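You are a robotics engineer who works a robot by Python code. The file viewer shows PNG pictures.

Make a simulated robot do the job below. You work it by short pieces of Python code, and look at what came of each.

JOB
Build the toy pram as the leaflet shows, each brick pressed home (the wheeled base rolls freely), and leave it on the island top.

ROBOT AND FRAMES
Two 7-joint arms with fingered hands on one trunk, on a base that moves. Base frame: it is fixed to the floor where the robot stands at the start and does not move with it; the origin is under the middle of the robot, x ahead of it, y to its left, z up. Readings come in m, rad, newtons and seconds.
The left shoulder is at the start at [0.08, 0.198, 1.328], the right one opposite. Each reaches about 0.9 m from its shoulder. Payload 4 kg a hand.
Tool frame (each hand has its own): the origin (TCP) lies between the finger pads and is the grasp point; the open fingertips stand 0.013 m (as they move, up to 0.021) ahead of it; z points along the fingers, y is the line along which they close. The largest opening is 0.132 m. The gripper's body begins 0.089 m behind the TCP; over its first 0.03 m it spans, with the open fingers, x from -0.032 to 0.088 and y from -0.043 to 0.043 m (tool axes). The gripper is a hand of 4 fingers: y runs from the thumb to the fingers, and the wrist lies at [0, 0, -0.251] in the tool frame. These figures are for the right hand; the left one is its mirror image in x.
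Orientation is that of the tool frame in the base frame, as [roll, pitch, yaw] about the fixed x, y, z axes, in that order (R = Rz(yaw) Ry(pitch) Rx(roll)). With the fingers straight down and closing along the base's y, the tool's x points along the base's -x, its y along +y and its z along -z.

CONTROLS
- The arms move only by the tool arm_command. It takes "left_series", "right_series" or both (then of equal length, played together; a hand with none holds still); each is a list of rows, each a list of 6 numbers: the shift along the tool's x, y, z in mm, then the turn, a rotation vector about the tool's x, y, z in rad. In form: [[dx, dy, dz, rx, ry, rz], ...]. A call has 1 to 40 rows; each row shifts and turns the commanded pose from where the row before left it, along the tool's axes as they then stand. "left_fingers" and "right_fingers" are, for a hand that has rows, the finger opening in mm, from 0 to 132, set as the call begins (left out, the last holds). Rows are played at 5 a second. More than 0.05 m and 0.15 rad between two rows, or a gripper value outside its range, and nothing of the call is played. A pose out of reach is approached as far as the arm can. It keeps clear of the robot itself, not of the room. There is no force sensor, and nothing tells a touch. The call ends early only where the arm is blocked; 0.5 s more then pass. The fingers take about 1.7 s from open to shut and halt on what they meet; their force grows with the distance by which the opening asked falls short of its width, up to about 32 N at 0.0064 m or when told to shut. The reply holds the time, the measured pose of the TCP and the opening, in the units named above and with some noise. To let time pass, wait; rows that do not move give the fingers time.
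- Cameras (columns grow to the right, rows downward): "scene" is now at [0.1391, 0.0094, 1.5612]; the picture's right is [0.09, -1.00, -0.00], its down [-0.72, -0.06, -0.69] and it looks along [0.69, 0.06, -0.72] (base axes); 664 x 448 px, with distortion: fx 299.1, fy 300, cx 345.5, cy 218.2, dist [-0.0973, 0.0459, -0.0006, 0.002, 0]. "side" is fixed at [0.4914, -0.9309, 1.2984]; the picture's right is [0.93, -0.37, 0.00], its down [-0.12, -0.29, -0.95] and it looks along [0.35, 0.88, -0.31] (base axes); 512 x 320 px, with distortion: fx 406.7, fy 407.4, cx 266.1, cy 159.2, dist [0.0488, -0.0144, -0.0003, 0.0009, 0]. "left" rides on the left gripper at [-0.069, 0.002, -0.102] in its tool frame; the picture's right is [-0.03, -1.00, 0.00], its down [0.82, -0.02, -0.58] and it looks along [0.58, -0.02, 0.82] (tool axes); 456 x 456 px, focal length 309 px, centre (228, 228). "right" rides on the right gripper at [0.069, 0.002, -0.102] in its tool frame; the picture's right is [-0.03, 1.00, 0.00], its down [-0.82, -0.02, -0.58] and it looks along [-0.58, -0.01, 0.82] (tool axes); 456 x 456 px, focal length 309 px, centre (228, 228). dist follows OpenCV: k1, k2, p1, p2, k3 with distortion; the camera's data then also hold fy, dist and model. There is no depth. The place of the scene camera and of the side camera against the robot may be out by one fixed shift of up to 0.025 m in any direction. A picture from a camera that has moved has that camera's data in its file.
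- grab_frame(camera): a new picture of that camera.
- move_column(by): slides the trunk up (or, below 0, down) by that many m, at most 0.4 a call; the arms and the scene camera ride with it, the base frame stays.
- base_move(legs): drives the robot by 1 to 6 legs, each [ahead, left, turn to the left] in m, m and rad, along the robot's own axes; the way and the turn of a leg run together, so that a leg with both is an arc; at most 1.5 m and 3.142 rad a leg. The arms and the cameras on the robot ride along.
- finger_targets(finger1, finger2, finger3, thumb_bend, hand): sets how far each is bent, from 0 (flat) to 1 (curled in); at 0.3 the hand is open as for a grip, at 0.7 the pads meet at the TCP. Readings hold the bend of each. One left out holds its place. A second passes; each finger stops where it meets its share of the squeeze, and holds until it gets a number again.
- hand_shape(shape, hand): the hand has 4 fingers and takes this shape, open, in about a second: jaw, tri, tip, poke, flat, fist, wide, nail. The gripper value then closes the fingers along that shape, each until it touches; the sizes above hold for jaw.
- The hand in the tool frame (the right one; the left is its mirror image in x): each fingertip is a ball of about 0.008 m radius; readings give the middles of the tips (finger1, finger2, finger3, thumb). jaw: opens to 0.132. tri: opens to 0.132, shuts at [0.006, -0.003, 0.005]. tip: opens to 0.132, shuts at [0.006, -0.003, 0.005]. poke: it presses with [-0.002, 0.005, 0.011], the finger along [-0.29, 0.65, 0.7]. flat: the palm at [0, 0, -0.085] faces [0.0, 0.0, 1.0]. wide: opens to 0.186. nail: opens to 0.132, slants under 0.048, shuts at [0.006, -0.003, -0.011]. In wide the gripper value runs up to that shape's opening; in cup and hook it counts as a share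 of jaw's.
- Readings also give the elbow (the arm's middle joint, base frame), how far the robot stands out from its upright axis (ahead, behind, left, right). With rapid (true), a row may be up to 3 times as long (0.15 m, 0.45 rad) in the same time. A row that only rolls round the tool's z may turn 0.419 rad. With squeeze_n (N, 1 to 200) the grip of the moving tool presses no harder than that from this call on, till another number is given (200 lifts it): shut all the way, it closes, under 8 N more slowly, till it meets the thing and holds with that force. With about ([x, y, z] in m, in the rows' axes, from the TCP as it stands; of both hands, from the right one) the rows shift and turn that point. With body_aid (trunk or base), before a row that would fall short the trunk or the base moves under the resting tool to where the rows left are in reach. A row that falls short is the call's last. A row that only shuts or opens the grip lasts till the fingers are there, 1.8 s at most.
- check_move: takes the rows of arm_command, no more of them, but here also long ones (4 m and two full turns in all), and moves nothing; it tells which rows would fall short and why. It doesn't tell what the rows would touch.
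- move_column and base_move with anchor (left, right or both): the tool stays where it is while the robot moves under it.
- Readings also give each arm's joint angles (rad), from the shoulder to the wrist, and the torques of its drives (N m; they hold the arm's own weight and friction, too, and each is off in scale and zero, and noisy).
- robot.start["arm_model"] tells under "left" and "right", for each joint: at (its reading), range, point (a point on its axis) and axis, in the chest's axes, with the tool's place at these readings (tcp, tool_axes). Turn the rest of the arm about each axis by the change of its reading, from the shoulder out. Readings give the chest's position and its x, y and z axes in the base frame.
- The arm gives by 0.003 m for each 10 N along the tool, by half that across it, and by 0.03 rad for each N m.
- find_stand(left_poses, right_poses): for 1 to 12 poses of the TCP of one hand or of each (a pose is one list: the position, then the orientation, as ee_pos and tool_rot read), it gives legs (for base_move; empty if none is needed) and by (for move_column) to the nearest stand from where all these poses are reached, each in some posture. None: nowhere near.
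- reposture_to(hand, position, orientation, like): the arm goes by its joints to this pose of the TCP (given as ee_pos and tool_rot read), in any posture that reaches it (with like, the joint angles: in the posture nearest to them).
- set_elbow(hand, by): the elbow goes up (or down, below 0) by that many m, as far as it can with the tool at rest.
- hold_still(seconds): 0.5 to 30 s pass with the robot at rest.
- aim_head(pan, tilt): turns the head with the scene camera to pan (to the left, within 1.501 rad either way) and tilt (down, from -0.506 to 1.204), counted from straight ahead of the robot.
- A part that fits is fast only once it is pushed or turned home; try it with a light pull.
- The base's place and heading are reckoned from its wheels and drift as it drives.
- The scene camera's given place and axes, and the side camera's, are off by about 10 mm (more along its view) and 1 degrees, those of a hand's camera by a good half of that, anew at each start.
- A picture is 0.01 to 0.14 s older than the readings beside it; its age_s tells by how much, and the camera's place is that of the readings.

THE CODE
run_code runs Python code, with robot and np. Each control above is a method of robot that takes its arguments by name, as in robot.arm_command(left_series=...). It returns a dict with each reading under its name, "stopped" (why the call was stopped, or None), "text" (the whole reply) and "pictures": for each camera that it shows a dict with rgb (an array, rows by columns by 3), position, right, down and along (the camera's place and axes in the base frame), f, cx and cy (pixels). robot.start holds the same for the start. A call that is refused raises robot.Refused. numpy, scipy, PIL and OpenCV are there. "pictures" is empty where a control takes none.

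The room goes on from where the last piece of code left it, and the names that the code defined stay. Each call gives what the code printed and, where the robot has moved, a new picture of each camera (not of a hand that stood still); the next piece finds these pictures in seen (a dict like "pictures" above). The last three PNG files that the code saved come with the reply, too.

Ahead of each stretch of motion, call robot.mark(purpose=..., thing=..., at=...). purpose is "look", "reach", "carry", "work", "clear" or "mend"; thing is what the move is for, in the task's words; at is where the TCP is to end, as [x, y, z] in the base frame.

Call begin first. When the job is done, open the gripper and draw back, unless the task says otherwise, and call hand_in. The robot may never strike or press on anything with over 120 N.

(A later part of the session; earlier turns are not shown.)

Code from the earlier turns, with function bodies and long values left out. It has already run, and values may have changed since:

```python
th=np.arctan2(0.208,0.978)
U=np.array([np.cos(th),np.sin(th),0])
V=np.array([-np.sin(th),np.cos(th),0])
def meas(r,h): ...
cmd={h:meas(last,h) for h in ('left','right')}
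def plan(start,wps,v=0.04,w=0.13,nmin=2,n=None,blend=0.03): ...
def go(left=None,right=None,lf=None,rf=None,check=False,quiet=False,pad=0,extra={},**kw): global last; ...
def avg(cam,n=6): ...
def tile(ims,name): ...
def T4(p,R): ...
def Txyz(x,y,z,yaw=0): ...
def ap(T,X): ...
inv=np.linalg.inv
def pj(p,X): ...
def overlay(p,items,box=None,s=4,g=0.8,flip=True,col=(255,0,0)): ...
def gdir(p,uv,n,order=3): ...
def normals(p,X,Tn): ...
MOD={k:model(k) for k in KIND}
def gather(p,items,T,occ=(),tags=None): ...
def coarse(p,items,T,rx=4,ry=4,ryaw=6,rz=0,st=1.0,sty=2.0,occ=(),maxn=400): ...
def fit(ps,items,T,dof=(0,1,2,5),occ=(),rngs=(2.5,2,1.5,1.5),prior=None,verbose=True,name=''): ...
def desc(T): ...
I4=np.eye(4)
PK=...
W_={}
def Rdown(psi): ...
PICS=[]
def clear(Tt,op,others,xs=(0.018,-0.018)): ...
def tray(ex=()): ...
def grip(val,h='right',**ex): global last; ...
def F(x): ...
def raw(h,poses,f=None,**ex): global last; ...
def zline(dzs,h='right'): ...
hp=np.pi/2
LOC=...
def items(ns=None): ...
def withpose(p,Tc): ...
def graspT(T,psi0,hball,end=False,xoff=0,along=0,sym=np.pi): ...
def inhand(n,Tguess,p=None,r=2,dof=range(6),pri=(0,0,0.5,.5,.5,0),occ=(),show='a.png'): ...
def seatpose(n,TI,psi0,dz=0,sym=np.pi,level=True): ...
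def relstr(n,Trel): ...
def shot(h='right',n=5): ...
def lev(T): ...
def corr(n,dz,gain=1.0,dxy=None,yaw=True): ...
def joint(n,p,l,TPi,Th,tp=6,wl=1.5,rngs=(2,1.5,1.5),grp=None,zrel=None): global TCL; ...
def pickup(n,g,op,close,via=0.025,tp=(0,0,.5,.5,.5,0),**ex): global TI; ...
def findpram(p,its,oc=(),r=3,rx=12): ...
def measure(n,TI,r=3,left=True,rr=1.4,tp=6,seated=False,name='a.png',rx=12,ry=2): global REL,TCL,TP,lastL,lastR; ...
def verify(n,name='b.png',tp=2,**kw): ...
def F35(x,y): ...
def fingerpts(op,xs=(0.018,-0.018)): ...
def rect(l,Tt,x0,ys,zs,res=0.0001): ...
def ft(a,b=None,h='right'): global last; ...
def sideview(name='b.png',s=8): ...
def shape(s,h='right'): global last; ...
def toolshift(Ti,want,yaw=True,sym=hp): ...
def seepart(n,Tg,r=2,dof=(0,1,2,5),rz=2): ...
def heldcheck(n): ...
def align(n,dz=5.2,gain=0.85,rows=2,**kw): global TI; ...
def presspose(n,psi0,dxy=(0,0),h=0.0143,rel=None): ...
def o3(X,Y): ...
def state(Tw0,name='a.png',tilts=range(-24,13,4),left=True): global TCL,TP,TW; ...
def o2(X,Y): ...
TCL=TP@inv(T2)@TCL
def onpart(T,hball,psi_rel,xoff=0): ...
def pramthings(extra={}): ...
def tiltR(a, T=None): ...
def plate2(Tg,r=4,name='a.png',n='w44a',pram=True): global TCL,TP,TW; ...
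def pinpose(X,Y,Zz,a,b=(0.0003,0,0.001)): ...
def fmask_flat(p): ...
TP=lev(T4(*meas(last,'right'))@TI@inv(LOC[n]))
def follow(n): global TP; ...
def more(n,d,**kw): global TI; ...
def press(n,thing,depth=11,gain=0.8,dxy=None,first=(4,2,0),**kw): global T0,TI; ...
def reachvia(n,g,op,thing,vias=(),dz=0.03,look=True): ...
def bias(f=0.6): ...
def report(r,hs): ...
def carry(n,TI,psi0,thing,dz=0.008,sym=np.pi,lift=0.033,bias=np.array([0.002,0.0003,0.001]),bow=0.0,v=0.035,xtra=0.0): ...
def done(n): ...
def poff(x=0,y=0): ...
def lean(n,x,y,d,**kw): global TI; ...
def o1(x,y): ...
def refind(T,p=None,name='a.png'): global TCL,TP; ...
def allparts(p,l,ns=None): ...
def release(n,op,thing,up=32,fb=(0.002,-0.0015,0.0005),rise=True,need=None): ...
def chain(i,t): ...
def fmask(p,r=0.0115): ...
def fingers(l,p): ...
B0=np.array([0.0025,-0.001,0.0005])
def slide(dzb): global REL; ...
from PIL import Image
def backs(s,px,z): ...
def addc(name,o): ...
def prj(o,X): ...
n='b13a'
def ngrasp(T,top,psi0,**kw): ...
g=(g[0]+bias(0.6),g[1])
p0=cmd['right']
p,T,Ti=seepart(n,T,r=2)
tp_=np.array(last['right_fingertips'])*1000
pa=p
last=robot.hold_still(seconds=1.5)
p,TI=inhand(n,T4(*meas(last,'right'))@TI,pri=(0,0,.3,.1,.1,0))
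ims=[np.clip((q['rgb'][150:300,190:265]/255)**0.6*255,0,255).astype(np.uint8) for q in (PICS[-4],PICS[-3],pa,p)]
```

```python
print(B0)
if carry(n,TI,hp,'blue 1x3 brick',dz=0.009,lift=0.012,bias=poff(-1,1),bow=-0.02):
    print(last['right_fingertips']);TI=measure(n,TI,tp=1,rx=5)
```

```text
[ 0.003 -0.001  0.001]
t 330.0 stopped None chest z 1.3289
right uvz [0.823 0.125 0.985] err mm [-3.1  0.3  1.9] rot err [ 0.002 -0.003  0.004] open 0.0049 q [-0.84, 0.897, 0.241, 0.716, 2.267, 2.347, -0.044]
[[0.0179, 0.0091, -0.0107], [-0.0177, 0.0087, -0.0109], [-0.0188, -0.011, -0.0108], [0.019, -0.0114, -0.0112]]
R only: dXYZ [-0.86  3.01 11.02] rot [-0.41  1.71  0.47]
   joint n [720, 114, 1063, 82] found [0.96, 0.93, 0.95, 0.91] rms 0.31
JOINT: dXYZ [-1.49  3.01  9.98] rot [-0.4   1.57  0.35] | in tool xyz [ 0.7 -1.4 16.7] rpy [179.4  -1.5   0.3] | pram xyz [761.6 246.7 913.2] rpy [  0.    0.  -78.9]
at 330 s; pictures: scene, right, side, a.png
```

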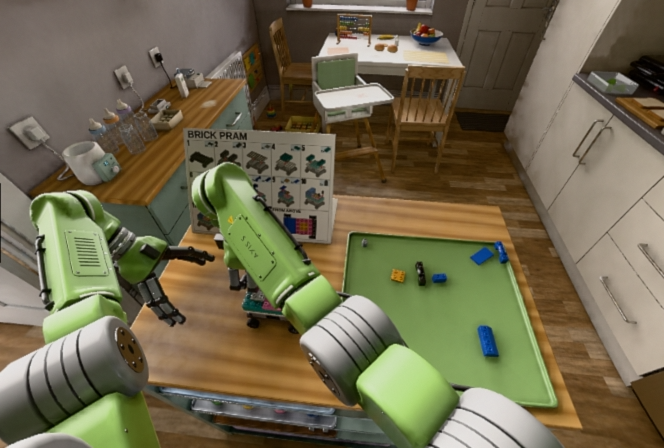

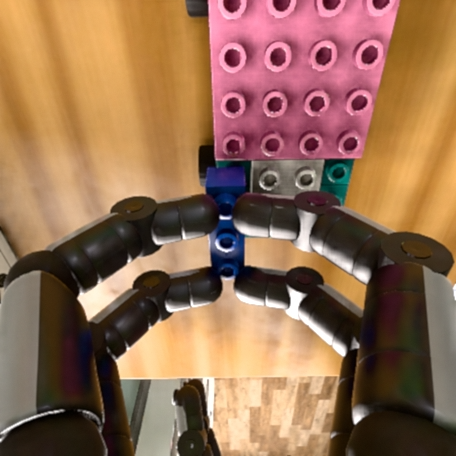

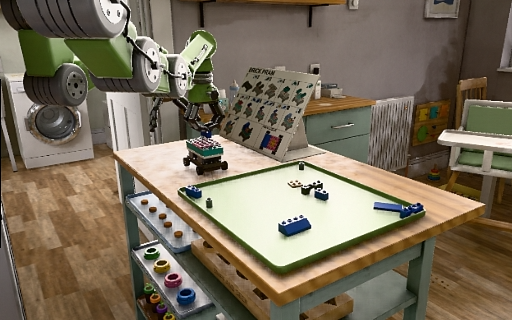

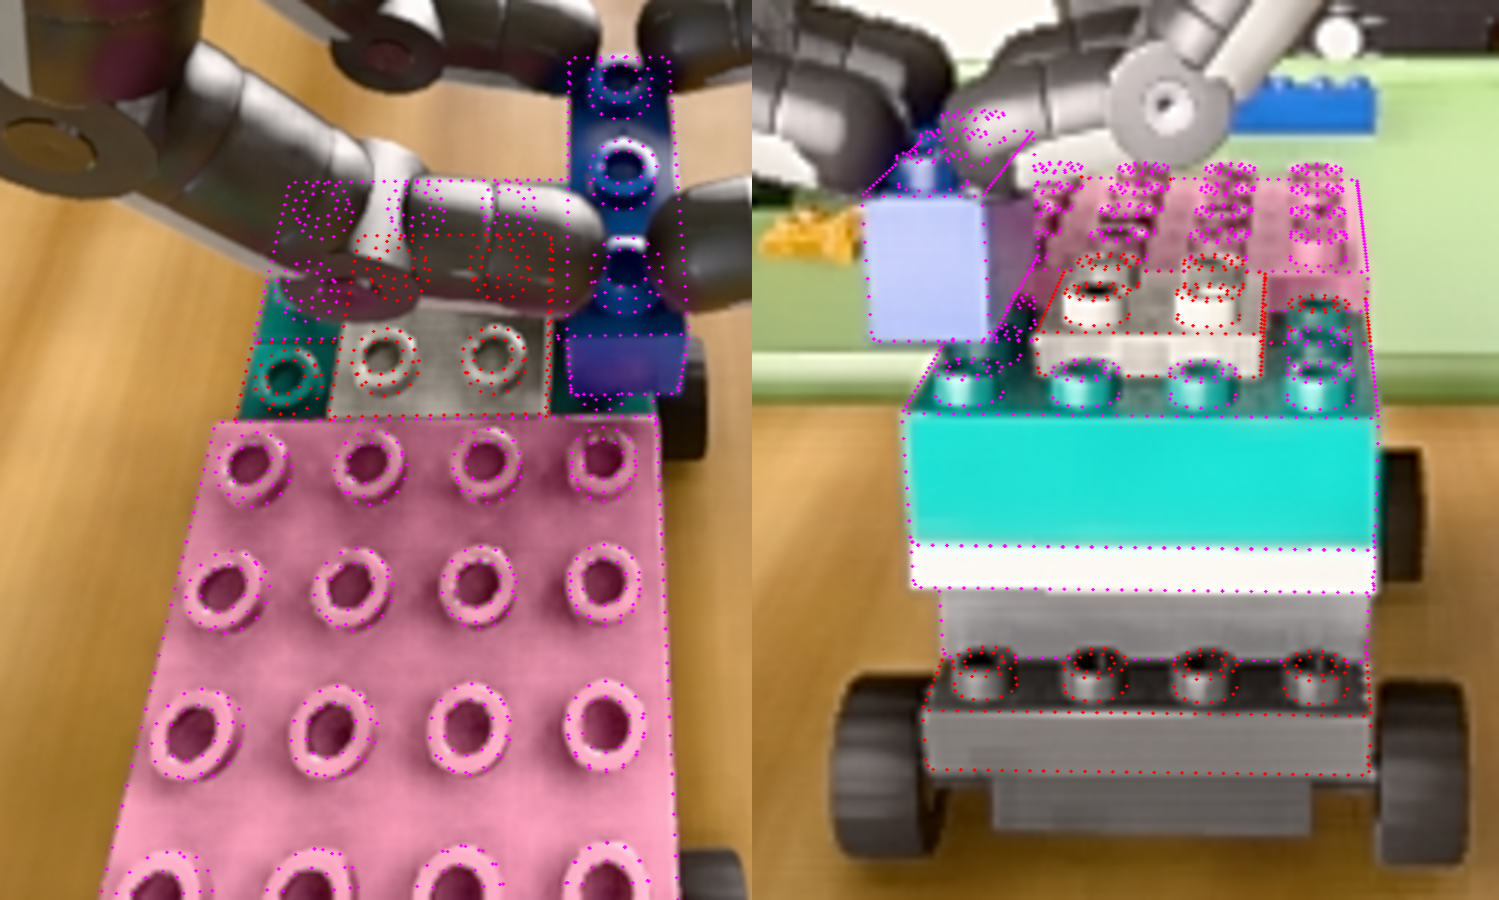

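```python
def alignto(n,x,y,dz,gain=0.9,rows=2,**kw):
    global TI
    E=(REL[:3,3]-LOC[n][:3,3])*1000;t=corr(n,dz,gain,dxy=(E[0]-x,E[1]-y));raw('right',plan(cmd['right'],[t],n=rows));print(last['right_fingertips']);TI=measure(n,TI,**{**dict(rx=3,tp=1),**kw})
alignto(n,-0.6,0.6,5.2)
```

```text
t 330.7 stopped None chest z 1.3289
right uvz [0.82  0.123 0.978] err mm [-2.9 -0.3 -0.2] rot err [ 0.002 -0.003  0.01 ] open 0.0049 q [-0.841, 0.873, 0.248, 0.733, 2.267, 2.347, -0.04]
   torq [0.5, 13.76, 16.18, 5.53, -0.23, 0.06, -0.02]
[[0.0179, 0.0091, -0.0107], [-0.0177, 0.0087, -0.0109], [-0.0188, -0.011, -0.0108], [0.019, -0.0114, -0.0112]]
R only: dXYZ [-0.49  0.09  4.76] rot [-0.35  2.56  0.9 ]
   joint n [687, 113, 924, 64] found [0.96, 0.9, 0.96, 0.94] rms 0.31
JOINT: dXYZ [-0.67  0.18  4.4 ] rot [-0.2   2.53  0.81] | in tool xyz [ 0.2 -1.5 16.8] rpy [179.6  -2.5  -0.2] | pram xyz [762.5 246.8 911.8] rpy [  0.    0.  -78.9]
at 331 s; pictures: scene, right, side, a.png
```

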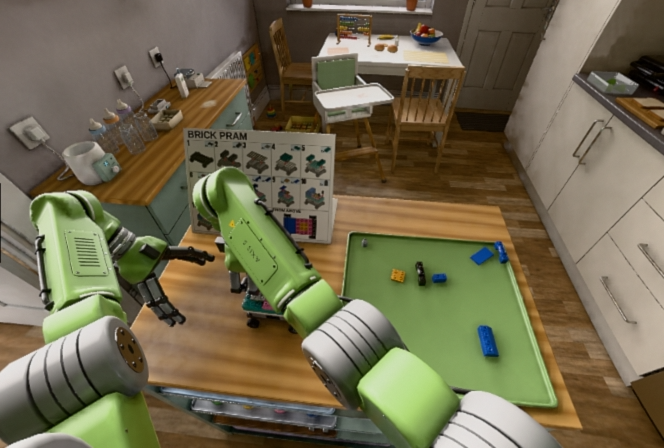

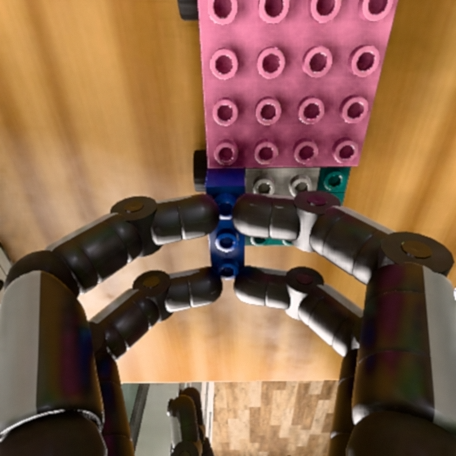

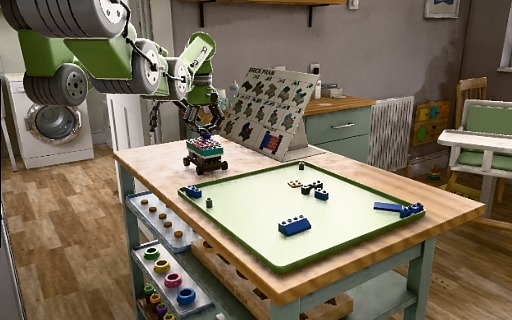

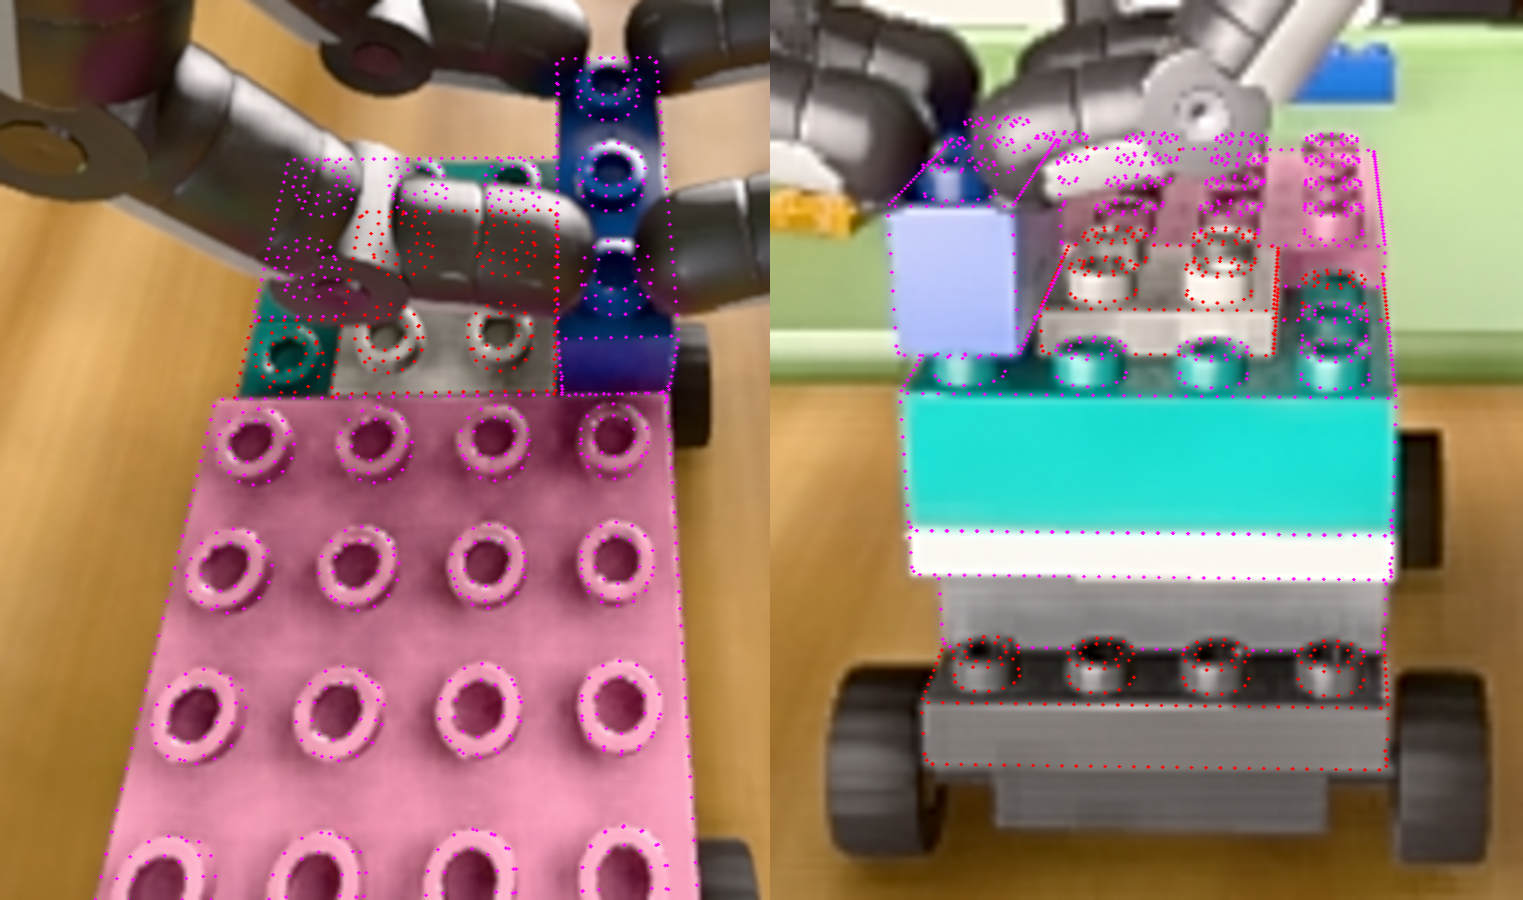

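```python
press(n,'blue 1x3 brick',depth=7,gain=0.7,first=(3,1.5,0),tp=1)
```

```text
t 332.2 stopped None chest z 1.3287
right uvz [0.82  0.126 0.973] err mm [-3.6  2.4  6.5] rot err [ 0.003 -0.005  0.008] open 0.0061 q [-0.843, 0.881, 0.225, 0.733, 2.285, 2.32, -0.007]
   torq [0.51, 9.1, 9.17, 2.43, -0.07, 0.3, -0.01]
F 10.422669541800957 [[0.0181, 0.0086, -0.0127], [-0.0177, 0.0087, -0.0109], [-0.0188, -0.011, -0.0108], [0.0188, -0.0111, -0.0113]]
R only: dXYZ [-0.7  -0.55  0.55] rot [-1.46  2.45  0.3 ]
   joint n [678, 98, 852, 45] found [0.97, 0.95, 0.96, 0.93] rms 0.32
JOINT: dXYZ [-0.65 -0.48  0.46] rot [-1.37  2.32  0.1 ] | in tool xyz [ 0.4 -1.1 15.9] rpy [178.3  -2.2  -0.3] | pram xyz [762.2 248.8 912. ] rpy [  0.    0.  -78.8]
at 332 s; pictures: scene, right, side, b.png
```

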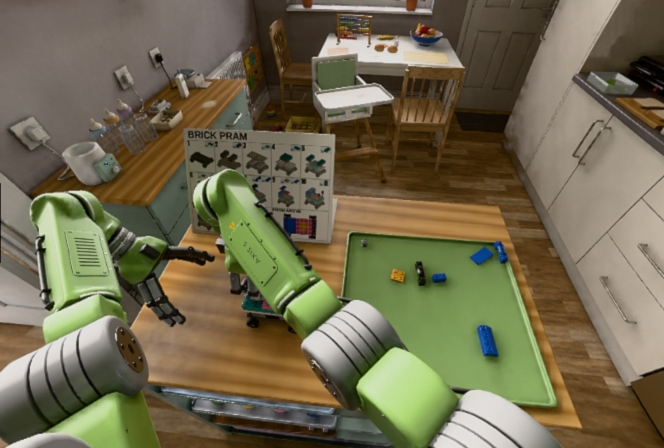

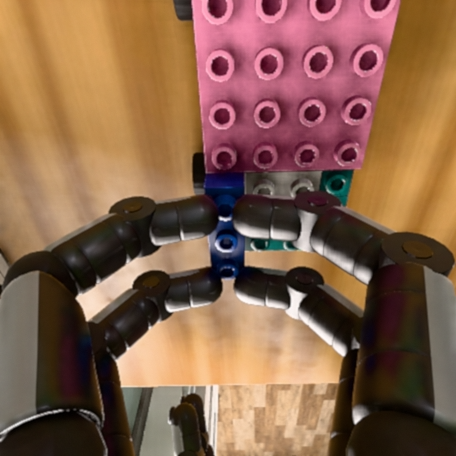

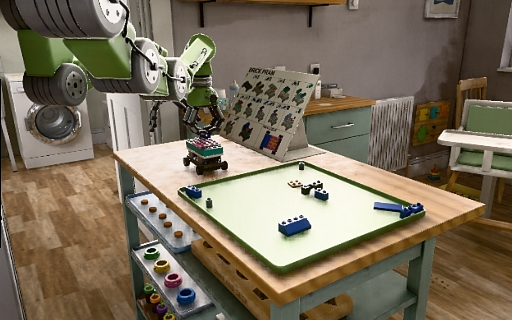

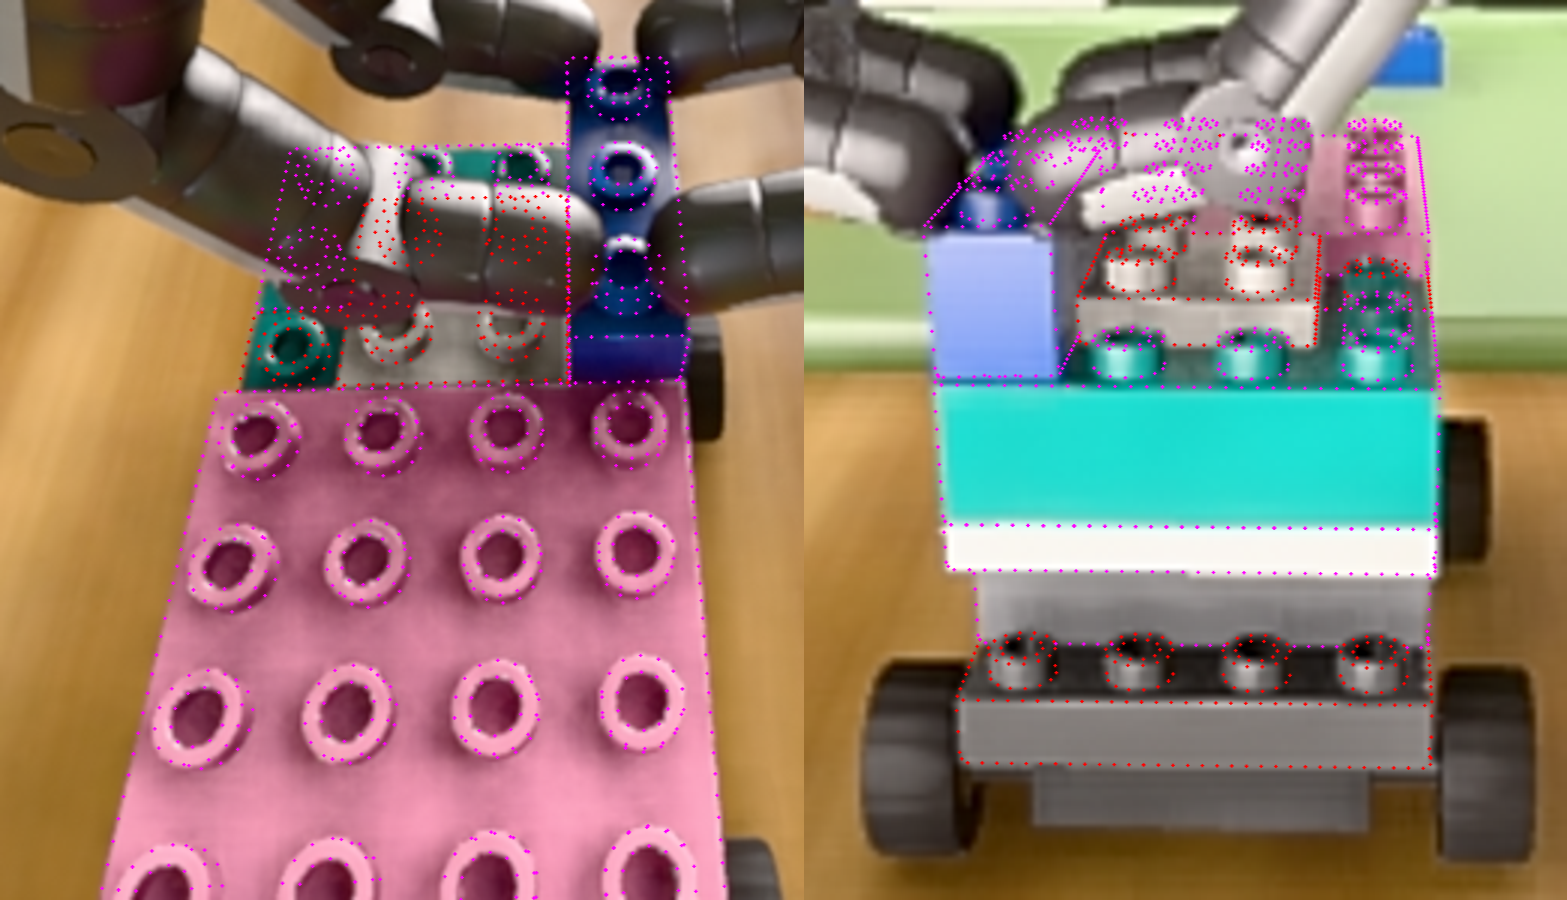

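```python
more(n,4.5,tp=0.5)
```

```text
t 332.8 stopped None chest z 1.3304
right uvz [0.82  0.126 0.972] err mm [-3.6  2.6 10.1] rot err [ 0.002 -0.007  0.007] open 0.0067 q [-0.841, 0.888, 0.216, 0.73, 2.293, 2.306, 0.003]
   torq [0.98, 7.3, 6.44, 1.25, -0.28, 0.12, 0.03]
F 14.418094314614326 [[0.0181, 0.0086, -0.0127], [-0.0177, 0.0087, -0.0109], [-0.0188, -0.011, -0.0108], [0.0188, -0.0111, -0.0113]]
R only: dXYZ [ 2.54 -0.64  2.65] rot [-1.43 -1.65 -0.1 ]
   joint n [666, 87, 843, 43] found [0.96, 0.94, 0.96, 0.88] rms 0.32
JOINT: dXYZ [ 0.98 -0.17  0.9 ] rot [-0.53 -0.78 -0.3 ] | in tool xyz [ 2.4 -1.3 14. ] rpy [179.    0.8   0. ] | pram xyz [762.1 248.6 912.5] rpy [  0.    0.  -78.8]
at 333 s; pictures: scene, side, b.png
```

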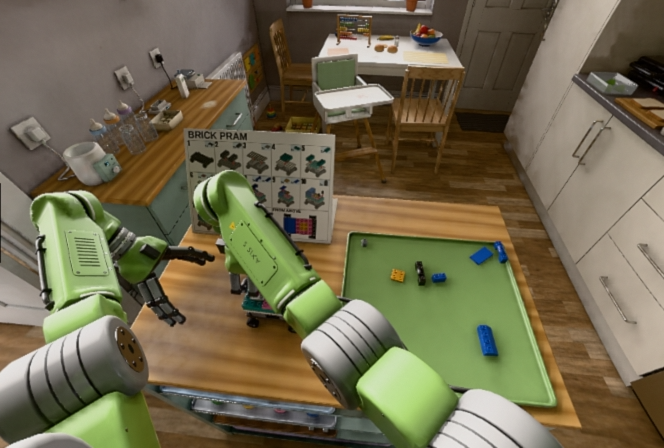

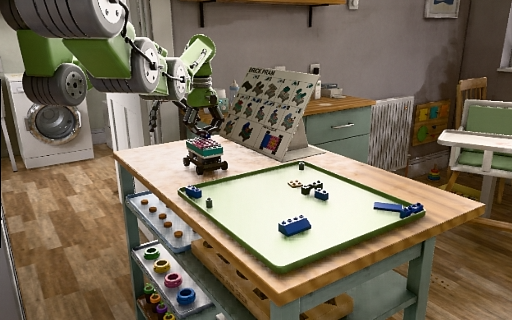

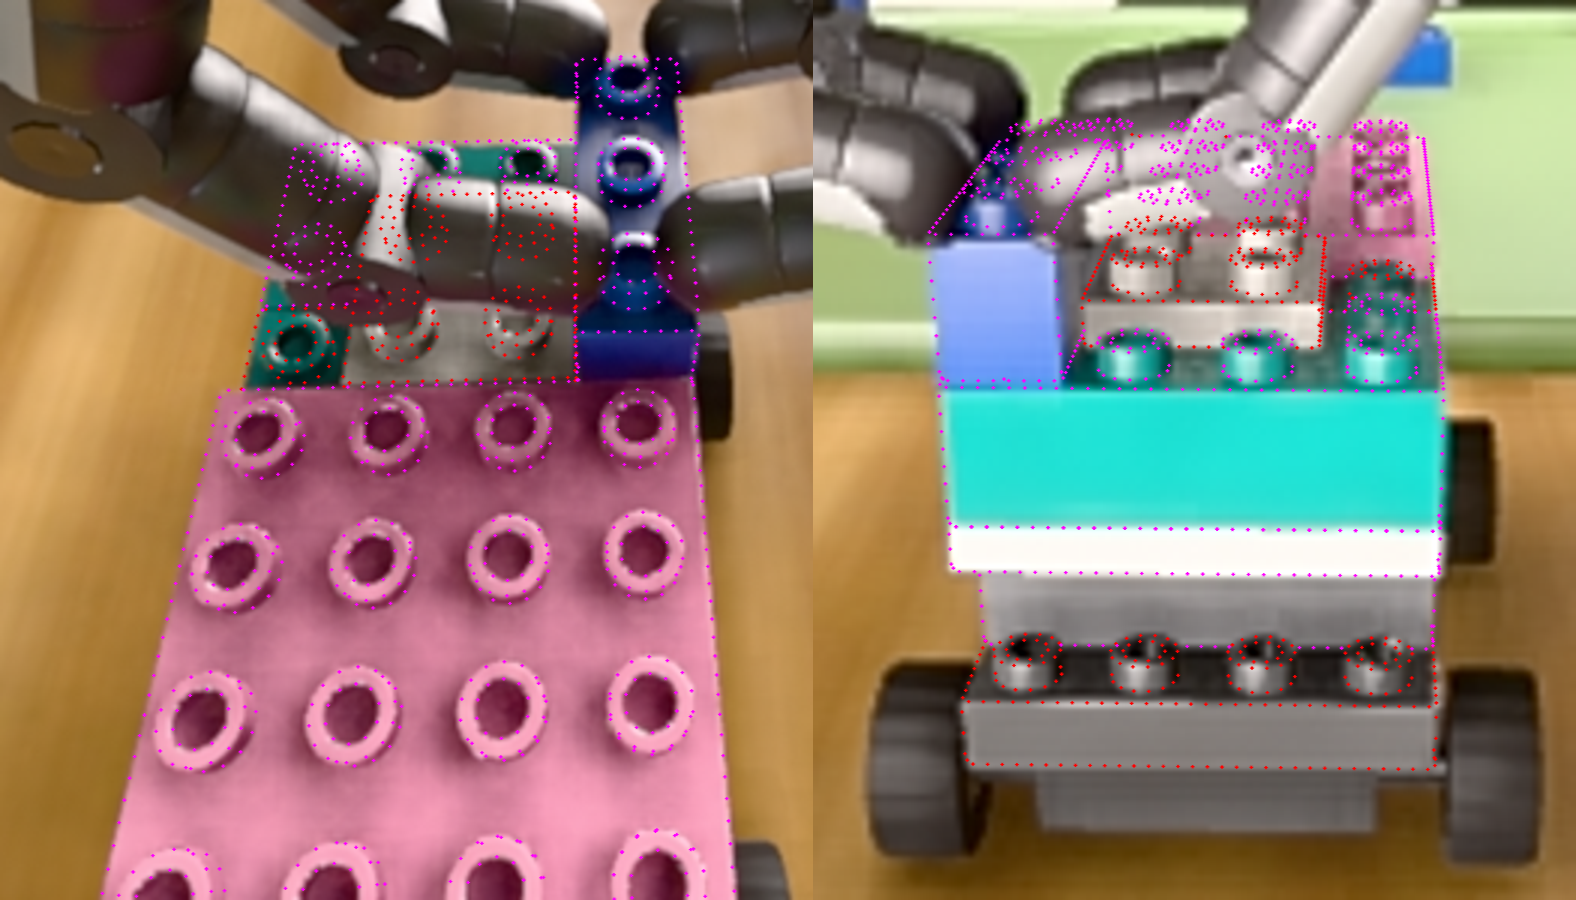

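```python
ok=release(n,18,'blue 1x3 brick',up=22,need=14)
print(ok)
if ok: verify(n,rx=6,tp=1)
```

```text
t 333.6 stopped None chest z 1.3288
right uvz [0.82  0.126 0.973] err mm [-1.8  1.5  0.5] rot err [-0.004 -0.002  0.006] open 0.0058 q [-0.845, 0.88, 0.232, 0.731, 2.276, 2.332, -0.012]
   torq [-0.24, 12.35, 14.93, 4.83, 0.22, 0.87, -0.12]
t 335.4 stopped None chest z 1.3284
right uvz [0.82  0.125 0.975] err mm [-2.2  1.   1.1] rot err [-0.001 -0.001  0.008] open 0.017 q [-0.845, 0.873, 0.239, 0.737, 2.274, 2.339, -0.016]
   torq [0.38, 13.49, 16.04, 5.13, -0.39, 0.29, -0.13]
tips [ 17.5  17.1 -17.3 -16.9]
t 336.4 stopped None chest z 1.3284
right uvz [0.819 0.126 0.996] err mm [-3.   1.2  0. ] rot err [-0.001 -0.001  0.008] open 0.017 q [-0.843, 0.874, 0.291, 0.723, 2.22, 2.414, -0.072]
   torq [0.96, 13.48, 16.13, 5.39, -0.36, 0.25, -0.09]
True
R only: dXYZ [ 3.52 -0.49  4.2 ] rot [-0.89 -2.64 -0.23]
   joint n [777, 187, 1003, 162] found [0.98, 0.93, 0.96, 0.73] rms 0.32
JOINT: dXYZ [ 3.36 -0.22  4.11] rot [-0.59 -2.38 -0.35] | in tool xyz [ 4.4 -1.4 35.1] rpy [179.4   2.3  -0.5] | pram xyz [761.6 248.4 911.9] rpy [  0.    0.  -78.1]
at 336 s; pictures: scene, right, side, b.png
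```

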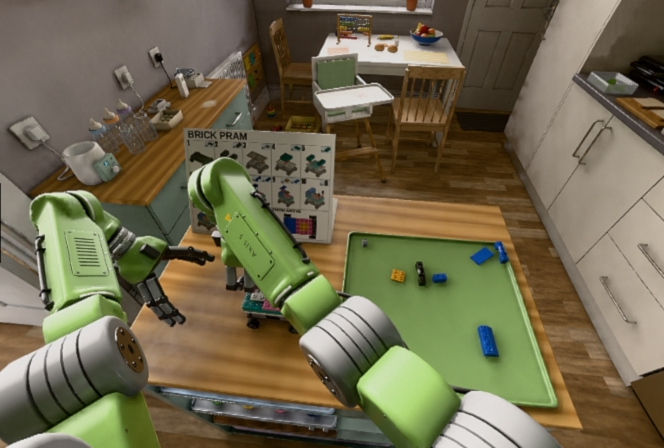

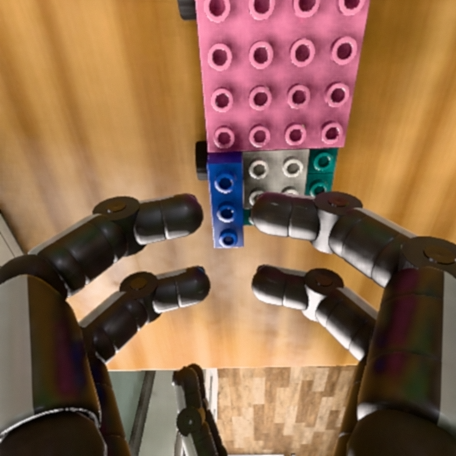

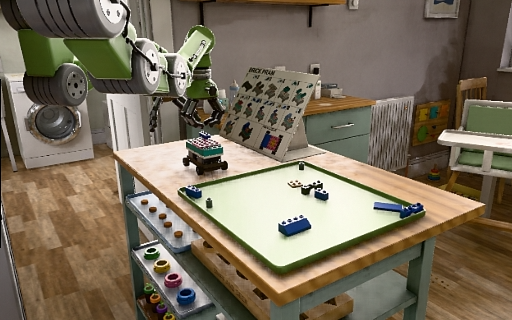

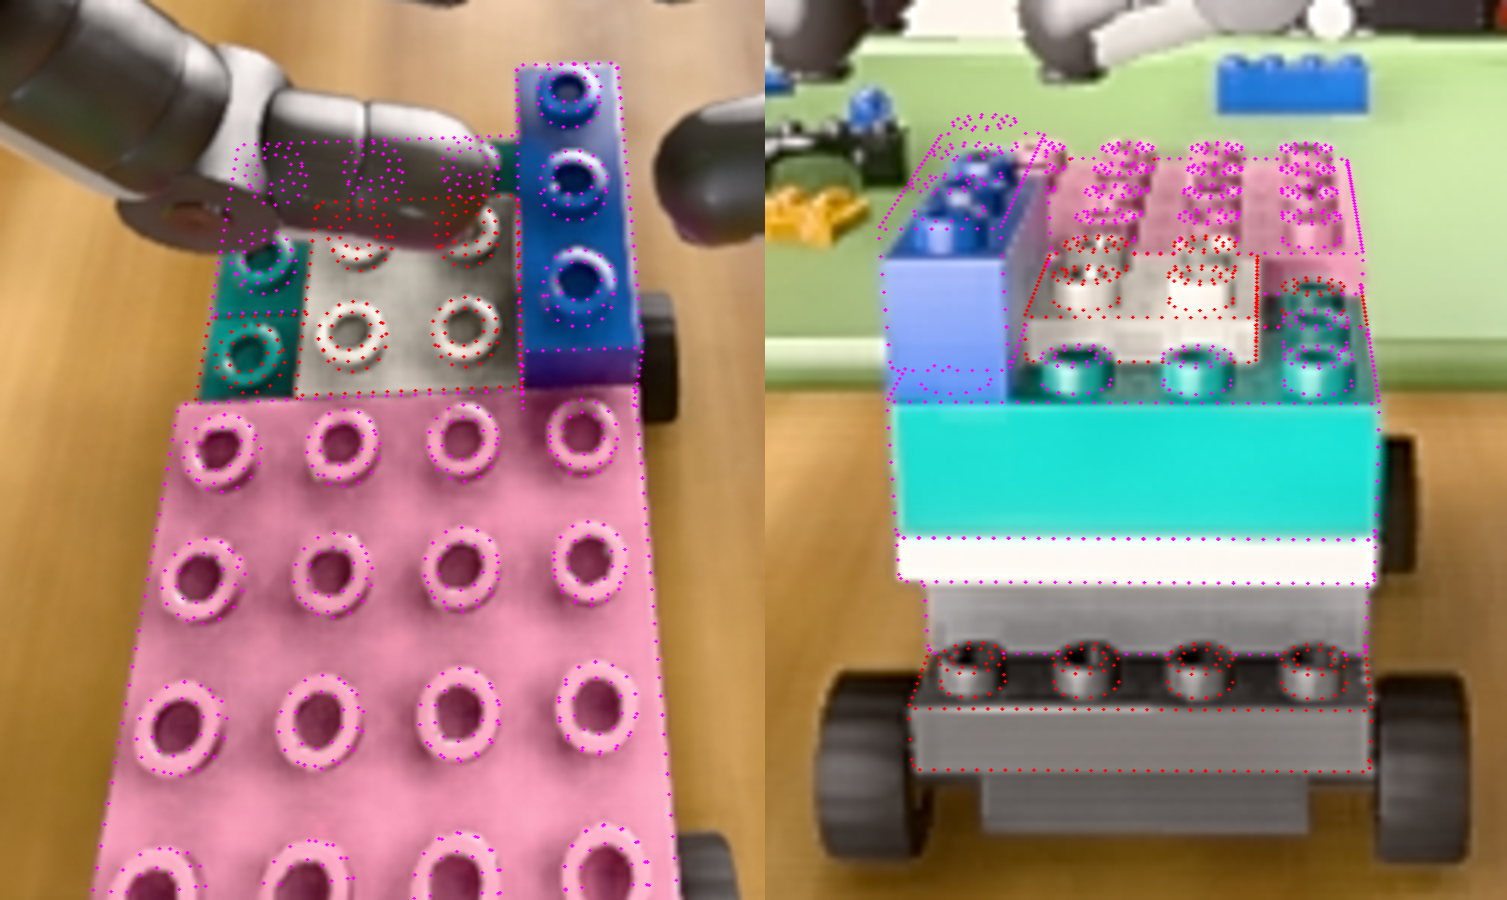

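```python
TP,Th=joint(n,lastR,lastL,TP,TP@LOC[n],1);REL=inv(TP)@Th;print(relstr(n,REL))
al=[(k_,TP@L) for k_,L in items()]+[(PK[n],Th)];tile([overlay(q,al,s=None) for q in (lastR,lastL)],'b.png')
```

```text
   joint n [783, 181, 999, 160] found [0.98, 0.94, 0.97, 0.96] rms 0.32
dXYZ [ 0.08 -0.15 -0.  ] rot [-0.28  0.03 -0.1 ]
at 336 s; pictures: b.png
```

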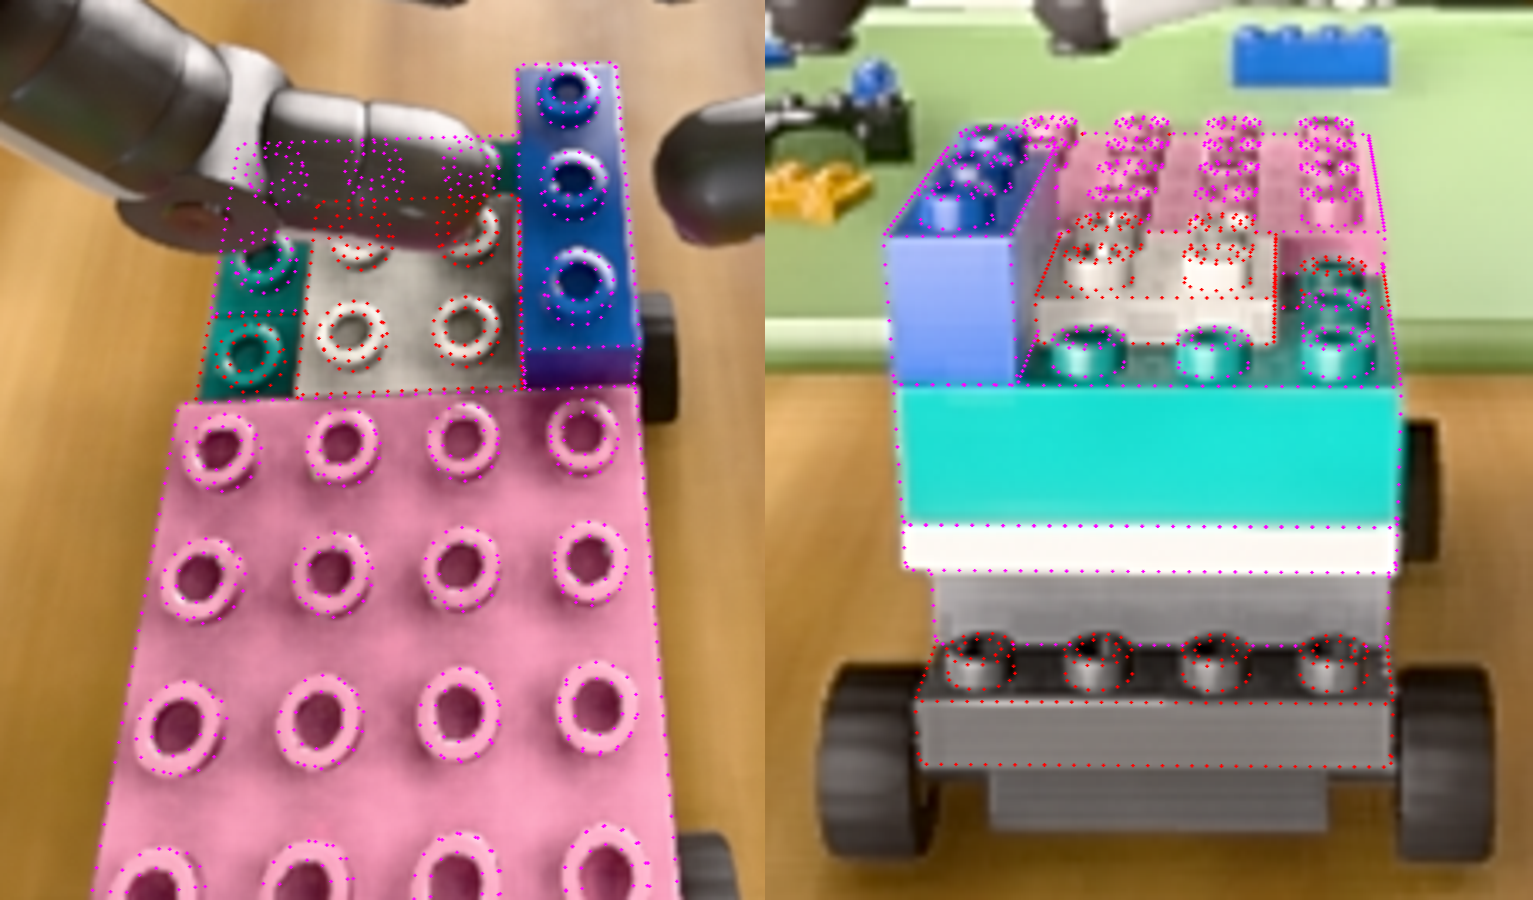

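```python
done('b13a')
fingerpts_jaw=fingerpts
def fingerpts(op,xs=(0.018,-0.018)):
    if last['right_shape']!='nail': return fingerpts_jaw(op,xs)
    P=[];Rr=[];a=op/2+.008
    for x in xs:
        for s in (1,-1):
            for y,z,r in ((a-.003,-.0075,.004),(a,-.011,.0075),(a+.007,-.0135,.008),(a+.014,-.016,.0085),(a+.021,-.019,.0095),(a+.029,-.028,.0095),(a+.037,-.04,.01)): P.append([x,s*y,z]);Rr.append(r)
    return np.array(P),np.array(Rr)
def rayfix(n,p,l,T,Th,lo=-6,hi=3):
    k=[(PK[n],I4)];oc=[(a,T@L) for a,L in items()];X,Tn=gather(l,k,Th,oc,tags=(0,1,2,3,5))
    if len(X)<25: return Th
    d=ap(Th,np.array([0,0,MOD[PK[n]]['h']]))-np.array(p['position']);d=-d/abs(d[2]);W=ap(Th,X);q,nn=normals(l,W,Tn@Th[:3,:3].T)
    ds=np.arange(lo,hi+.1,.4);Q=pj(l,(W[None]+ds[:,None,None]*1e-3*d).reshape(-1,3)).reshape(len(ds),-1,2)
    s=np.sqrt(np.minimum(gdir(l,Q,nn[None],1),25)).mean(1);T2=Th.copy();T2[:3,3]+=d*ds[s.argmax()]*1e-3;return T2
def measure(n,TI,r=3,left=True,rr=1.4,tp=6,seated=False,name='a.png',rx=12,ry=2,zp=1.5):
    global TP,TCL,REL,lastL,lastR
    p=shot();fmask(p);k=[(PK[n],I4)]
    if seated:
        T=findpram(p,items()+[(PK[n],LOC[n])],r=r,rx=rx);Tg=T@LOC[n]@Txyz(0,0,0.0005)
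    else: Tg=p['tool']@TI
    if tp>=6: Tg=lev(Tg)
    Tg=coarse(p,k,Tg,rr,rr,0 if PK[n]=='cyl' else ry,0.7,.7,1)
    Th=fit(p,k,Tg,dof=[d for d in range(6) if not(PK[n]=='cyl' and d>=3)],prior=(0,0,zp,max(tp,1),max(tp,1),0),verbose=False)
    oc=[(PK[n],Th)];T=fit(p,items(),T,occ=oc,verbose=False,prior=(0,0,1.5,0,0,0)) if seated else findpram(p,items(),oc,r,rx)
    print('R only:',relstr(n,inv(T)@Th));l=None
    if left:
        l=withpose(avg('left'),TCL);fingers(l,p);T2=coarse(l,items(),T,0,4,0,4,.8,1,oc,maxn=300);TCL=T@inv(T2)@TCL;withpose(l,TCL);Th=rayfix(n,p,l,T,Th,-4,4)
    TP,Th=joint(n,p,l,T,Th,tp)
    TI=inv(p['tool'])@Th;REL=inv(TP)@Th;print('JOINT:',relstr(n,REL),'| in tool',desc(TI),'| pram',desc(TP))
    al=[(k_,TP@L) for k_,L in items()]+[(PK[n],Th)];tile([overlay(q,al,s=None) for q in (p,l) if q is not None],name);lastR=p;lastL=l
    return TI
n='b13b'
g=ngrasp(W_[n],0.0192,hp);print(g[0]@U,g[0]@V,g[0][2],np.degrees(np.arctan2(-g[1][1,0],-g[1][0,0])-th))
print('clear',clear(T4(*g),0.016,tray([n])))
via=(0.765*U-0.02*V+np.array([0,0,0.982]),Rdown(np.radians(96)))
res=reachvia(n,g,16,'second blue 1x3 brick',[via],dz=0.016)
```

```text
built ['base', 'greyA', 'greyB', 'w44a', 'w44b', 'tealD', 'tealB', 'tealA', 'tealC', 'pink', 'w22', 'b13a']
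0.6700827195569992 -0.10943810749088513 0.9009121819388435 102.18425865840901
clear [(49.7, 'cylB'), (195.3, 'yel'), (217.7, 'karch')]
(10, 'every row is in reach')
path clear (14.7, 'b13b')
t 339.6 stopped None chest z 1.3563
right uvz [ 0.669 -0.108  0.917] err mm [-1.3  0.9 -0.1] rot err [-0.008 -0.003  0.003] open 0.0161 q [-0.707, -0.48, 0.998, 1.466, 2.049, 2.625, -0.609]
b13b xyz [677.8  33.4 885.8] rpy [  0.   0. -66.] n 194 rms 0.50 found 0.97
 was xyz [678.2  32.4 884.9] rpy [  0.    0.  -65.8]
at 340 s; pictures: scene, right, side, a.png
```

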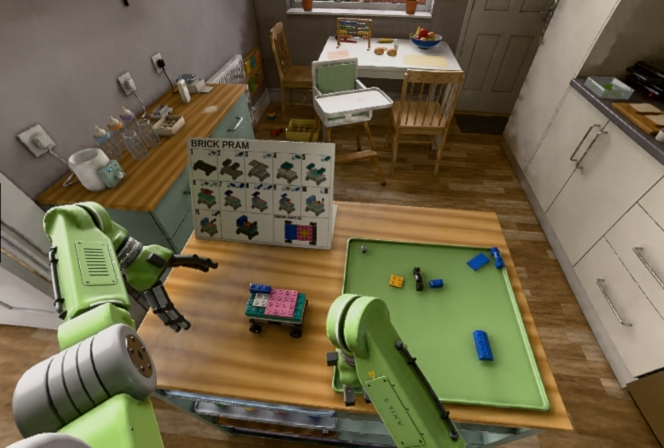

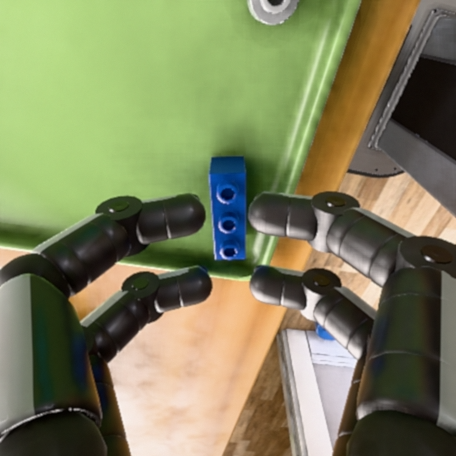

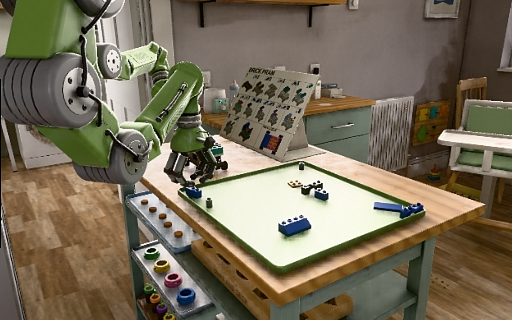

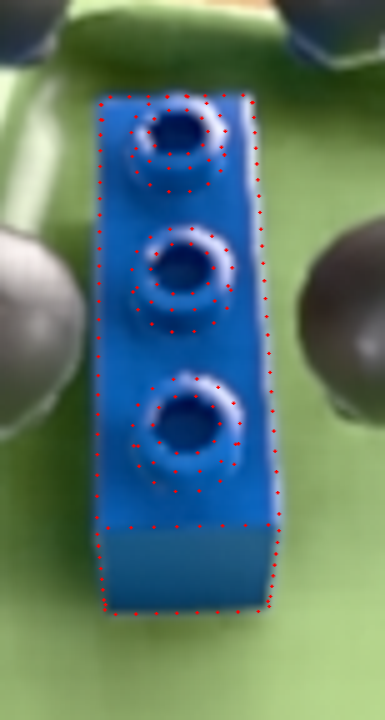

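```python
def nailpick(n,p,T,top=0.0192,psi0=hp,zt=0.8852,op=None,dzc=0.0,**kw):
    T1=T.copy();T1[2,3]=zt;T1=fit(p,[(PK[n],I4)],T1,dof=(0,1) if PK[n]=='cyl' else (0,1,5),name=n);W_[n]=T1
    g=ngrasp(T1,top-0.0005+dzc,psi0,**kw);b=bias(0.8);b[2]=-0.0006;g=(g[0]+b,g[1]);print(clear(T4(*g),(op or 16)*1e-3,tray([n])))
    go(right=[g],v=0.014,rf=op)
    p,T,Ti=seepart(n,T1,dof=(0,1,2) if PK[n]=='cyl' else (0,1,2,5));print('tip over top',Ti[2,3]*1000-top*1e3-np.array(last['right_fingertips'])[:,2]*1000,last['right_fingertips']);overlay(p,[(PK[n],T)],s=5).save('a.png')
    return p,T,Ti
p,T,Ti=nailpick(n,*res)
```

```text
b13b xyz [677.7  33.7 885.2] rpy [  0.   0. -66.] n 189 rms 0.53 found 0.97
[(49.9, 'cylB'), (194.7, 'yel'), (217.3, 'karch')]
t 340.6 stopped None chest z 1.3521
right uvz [ 0.67  -0.108  0.899] err mm [-1.1  0.3 -1.3] rot err [-0.008 -0.003  0.006] open 0.0161 q [-0.707, -0.445, 0.911, 1.501, 2.079, 2.59, -0.579]
b13b xyz [678.4  33.3 884.3] rpy [  0.    0.  -65.8] n 179 rms 0.44 found 0.94
  in tool xyz [ 0.1 -0.7 14.5] rpy [-180.    -0.5    0.2] 0.0161
tip over top [6.287 6.287 6.487 5.087] [[0.0182, 0.0164, -0.011], [-0.0188, 0.0162, -0.011], [-0.0177, -0.016, -0.0112], [0.0186, -0.0158, -0.0098]]
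at 341 s; pictures: scene, right, side, a.png
```

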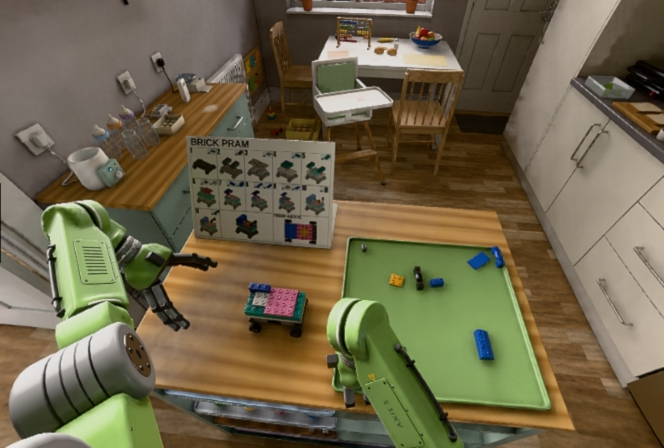

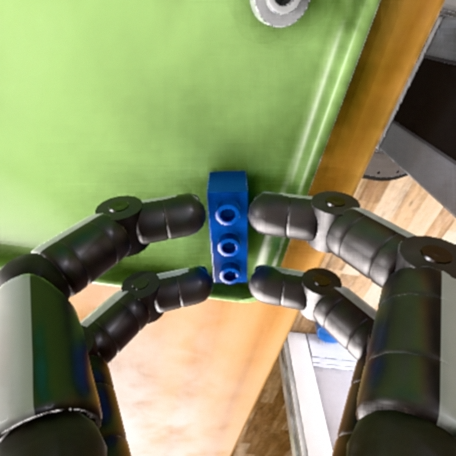

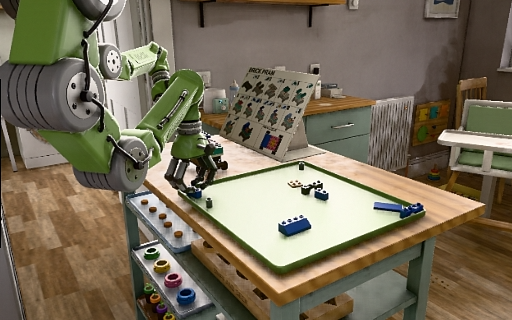

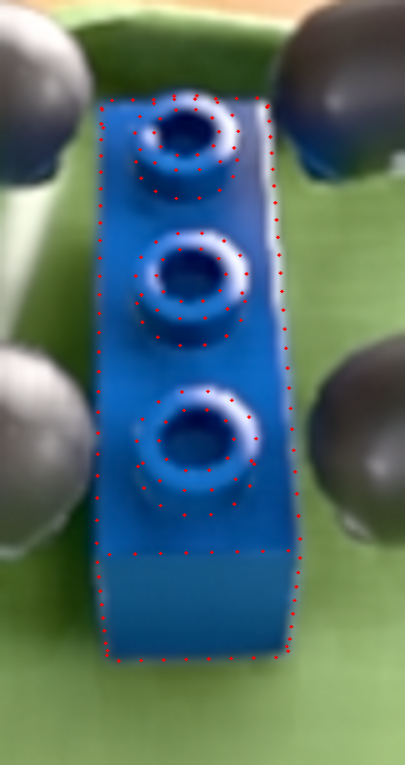

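```python
raw('right',zline([1.3]));print(meas(last,'right')[0])
def pinchlift(n,T,thing,psi0=hp,pairs=((0,3),(1,2)),lo=16,sq=6,up=20,sym=np.pi):
    global TI
    grip(0,squeeze_n=sq);p,TI=inhand(n,T,pri=(0,0,.5,.5,.5,0),show='b.png');tp_=np.array(last['right_fingertips'])*1000
    if not all(tp_[a,1]-tp_[b,1]>lo for a,b in pairs): print('NO HOLD');return False
    robot.mark(purpose='carry',thing=thing,at=F(seatpose(n,TI,psi0,0,sym)[0]))
    raw('right',plan(cmd['right'],zline([up]),v=0.012));print(last['right_fingertips'])
    p,TI=inhand(n,T4(*meas(last,'right'))@TI,pri=(0,0,.3,.3,.3,0));return True
pinchlift(n,T,'second blue 1x3 brick')
```

```text
t 341.1 stopped None chest z 1.352
right uvz [ 0.67  -0.108  0.902] err mm [-1.2  0.6  0.2] rot err [-0.008 -0.003  0.006] open 0.0161 q [-0.705, -0.449, 0.92, 1.501, 2.073, 2.597, -0.586]
   torq [1.1, 3.66, 13.18, 4.65, -0.33, 0.21, -0.14]
[0.677 0.034 0.902]
t 342.4 stopped None chest z 1.352
right uvz [ 0.67  -0.108  0.902] err mm [-1.3  0.7  0.6] rot err [-0.008 -0.003  0.006] open 0.0044 q [-0.705, -0.449, 0.923, 1.499, 2.072, 2.599, -0.588]
[[0.0178, 0.0091, -0.0111], [-0.0178, 0.0099, -0.0105], [-0.0184, -0.0094, -0.0105], [0.019, -0.0107, -0.011]] [0.74, 0.73, 0.73, 0.59]
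held b13b xyz [678.1  33.7 885.6] rpy [ -0.5  -0.3 -64.5] n 112 rms 0.38 found 0.96
  in tool xyz [ 0.1 -0.7 16.4] rpy [179.5  -0.2  -1.1]
t 343.6 stopped None chest z 1.352
right uvz [ 0.671 -0.108  0.921] err mm [-0.3  0.6 -0.6] rot err [-0.008 -0.003  0.004] open 0.0042 q [-0.705, -0.483, 1.025, 1.463, 2.005, 2.677, -0.654]
   torq [0.26, 3.62, 13.56, 4.71, -0.4, 0.24, -0.14]
[[0.0179, 0.0095, -0.011], [-0.0178, 0.0099, -0.0105], [-0.0184, -0.0094, -0.0105], [0.0192, -0.0105, -0.0109]]
held b13b xyz [678.9  33.8 904.2] rpy [ -1.3   0.1 -63.8] n 119 rms 0.39 found 0.96
  in tool xyz [-0.2 -0.6 16.6] rpy [178.7  -0.6  -2. ]
at 344 s; pictures: scene, right, side, b.png, a.png
```

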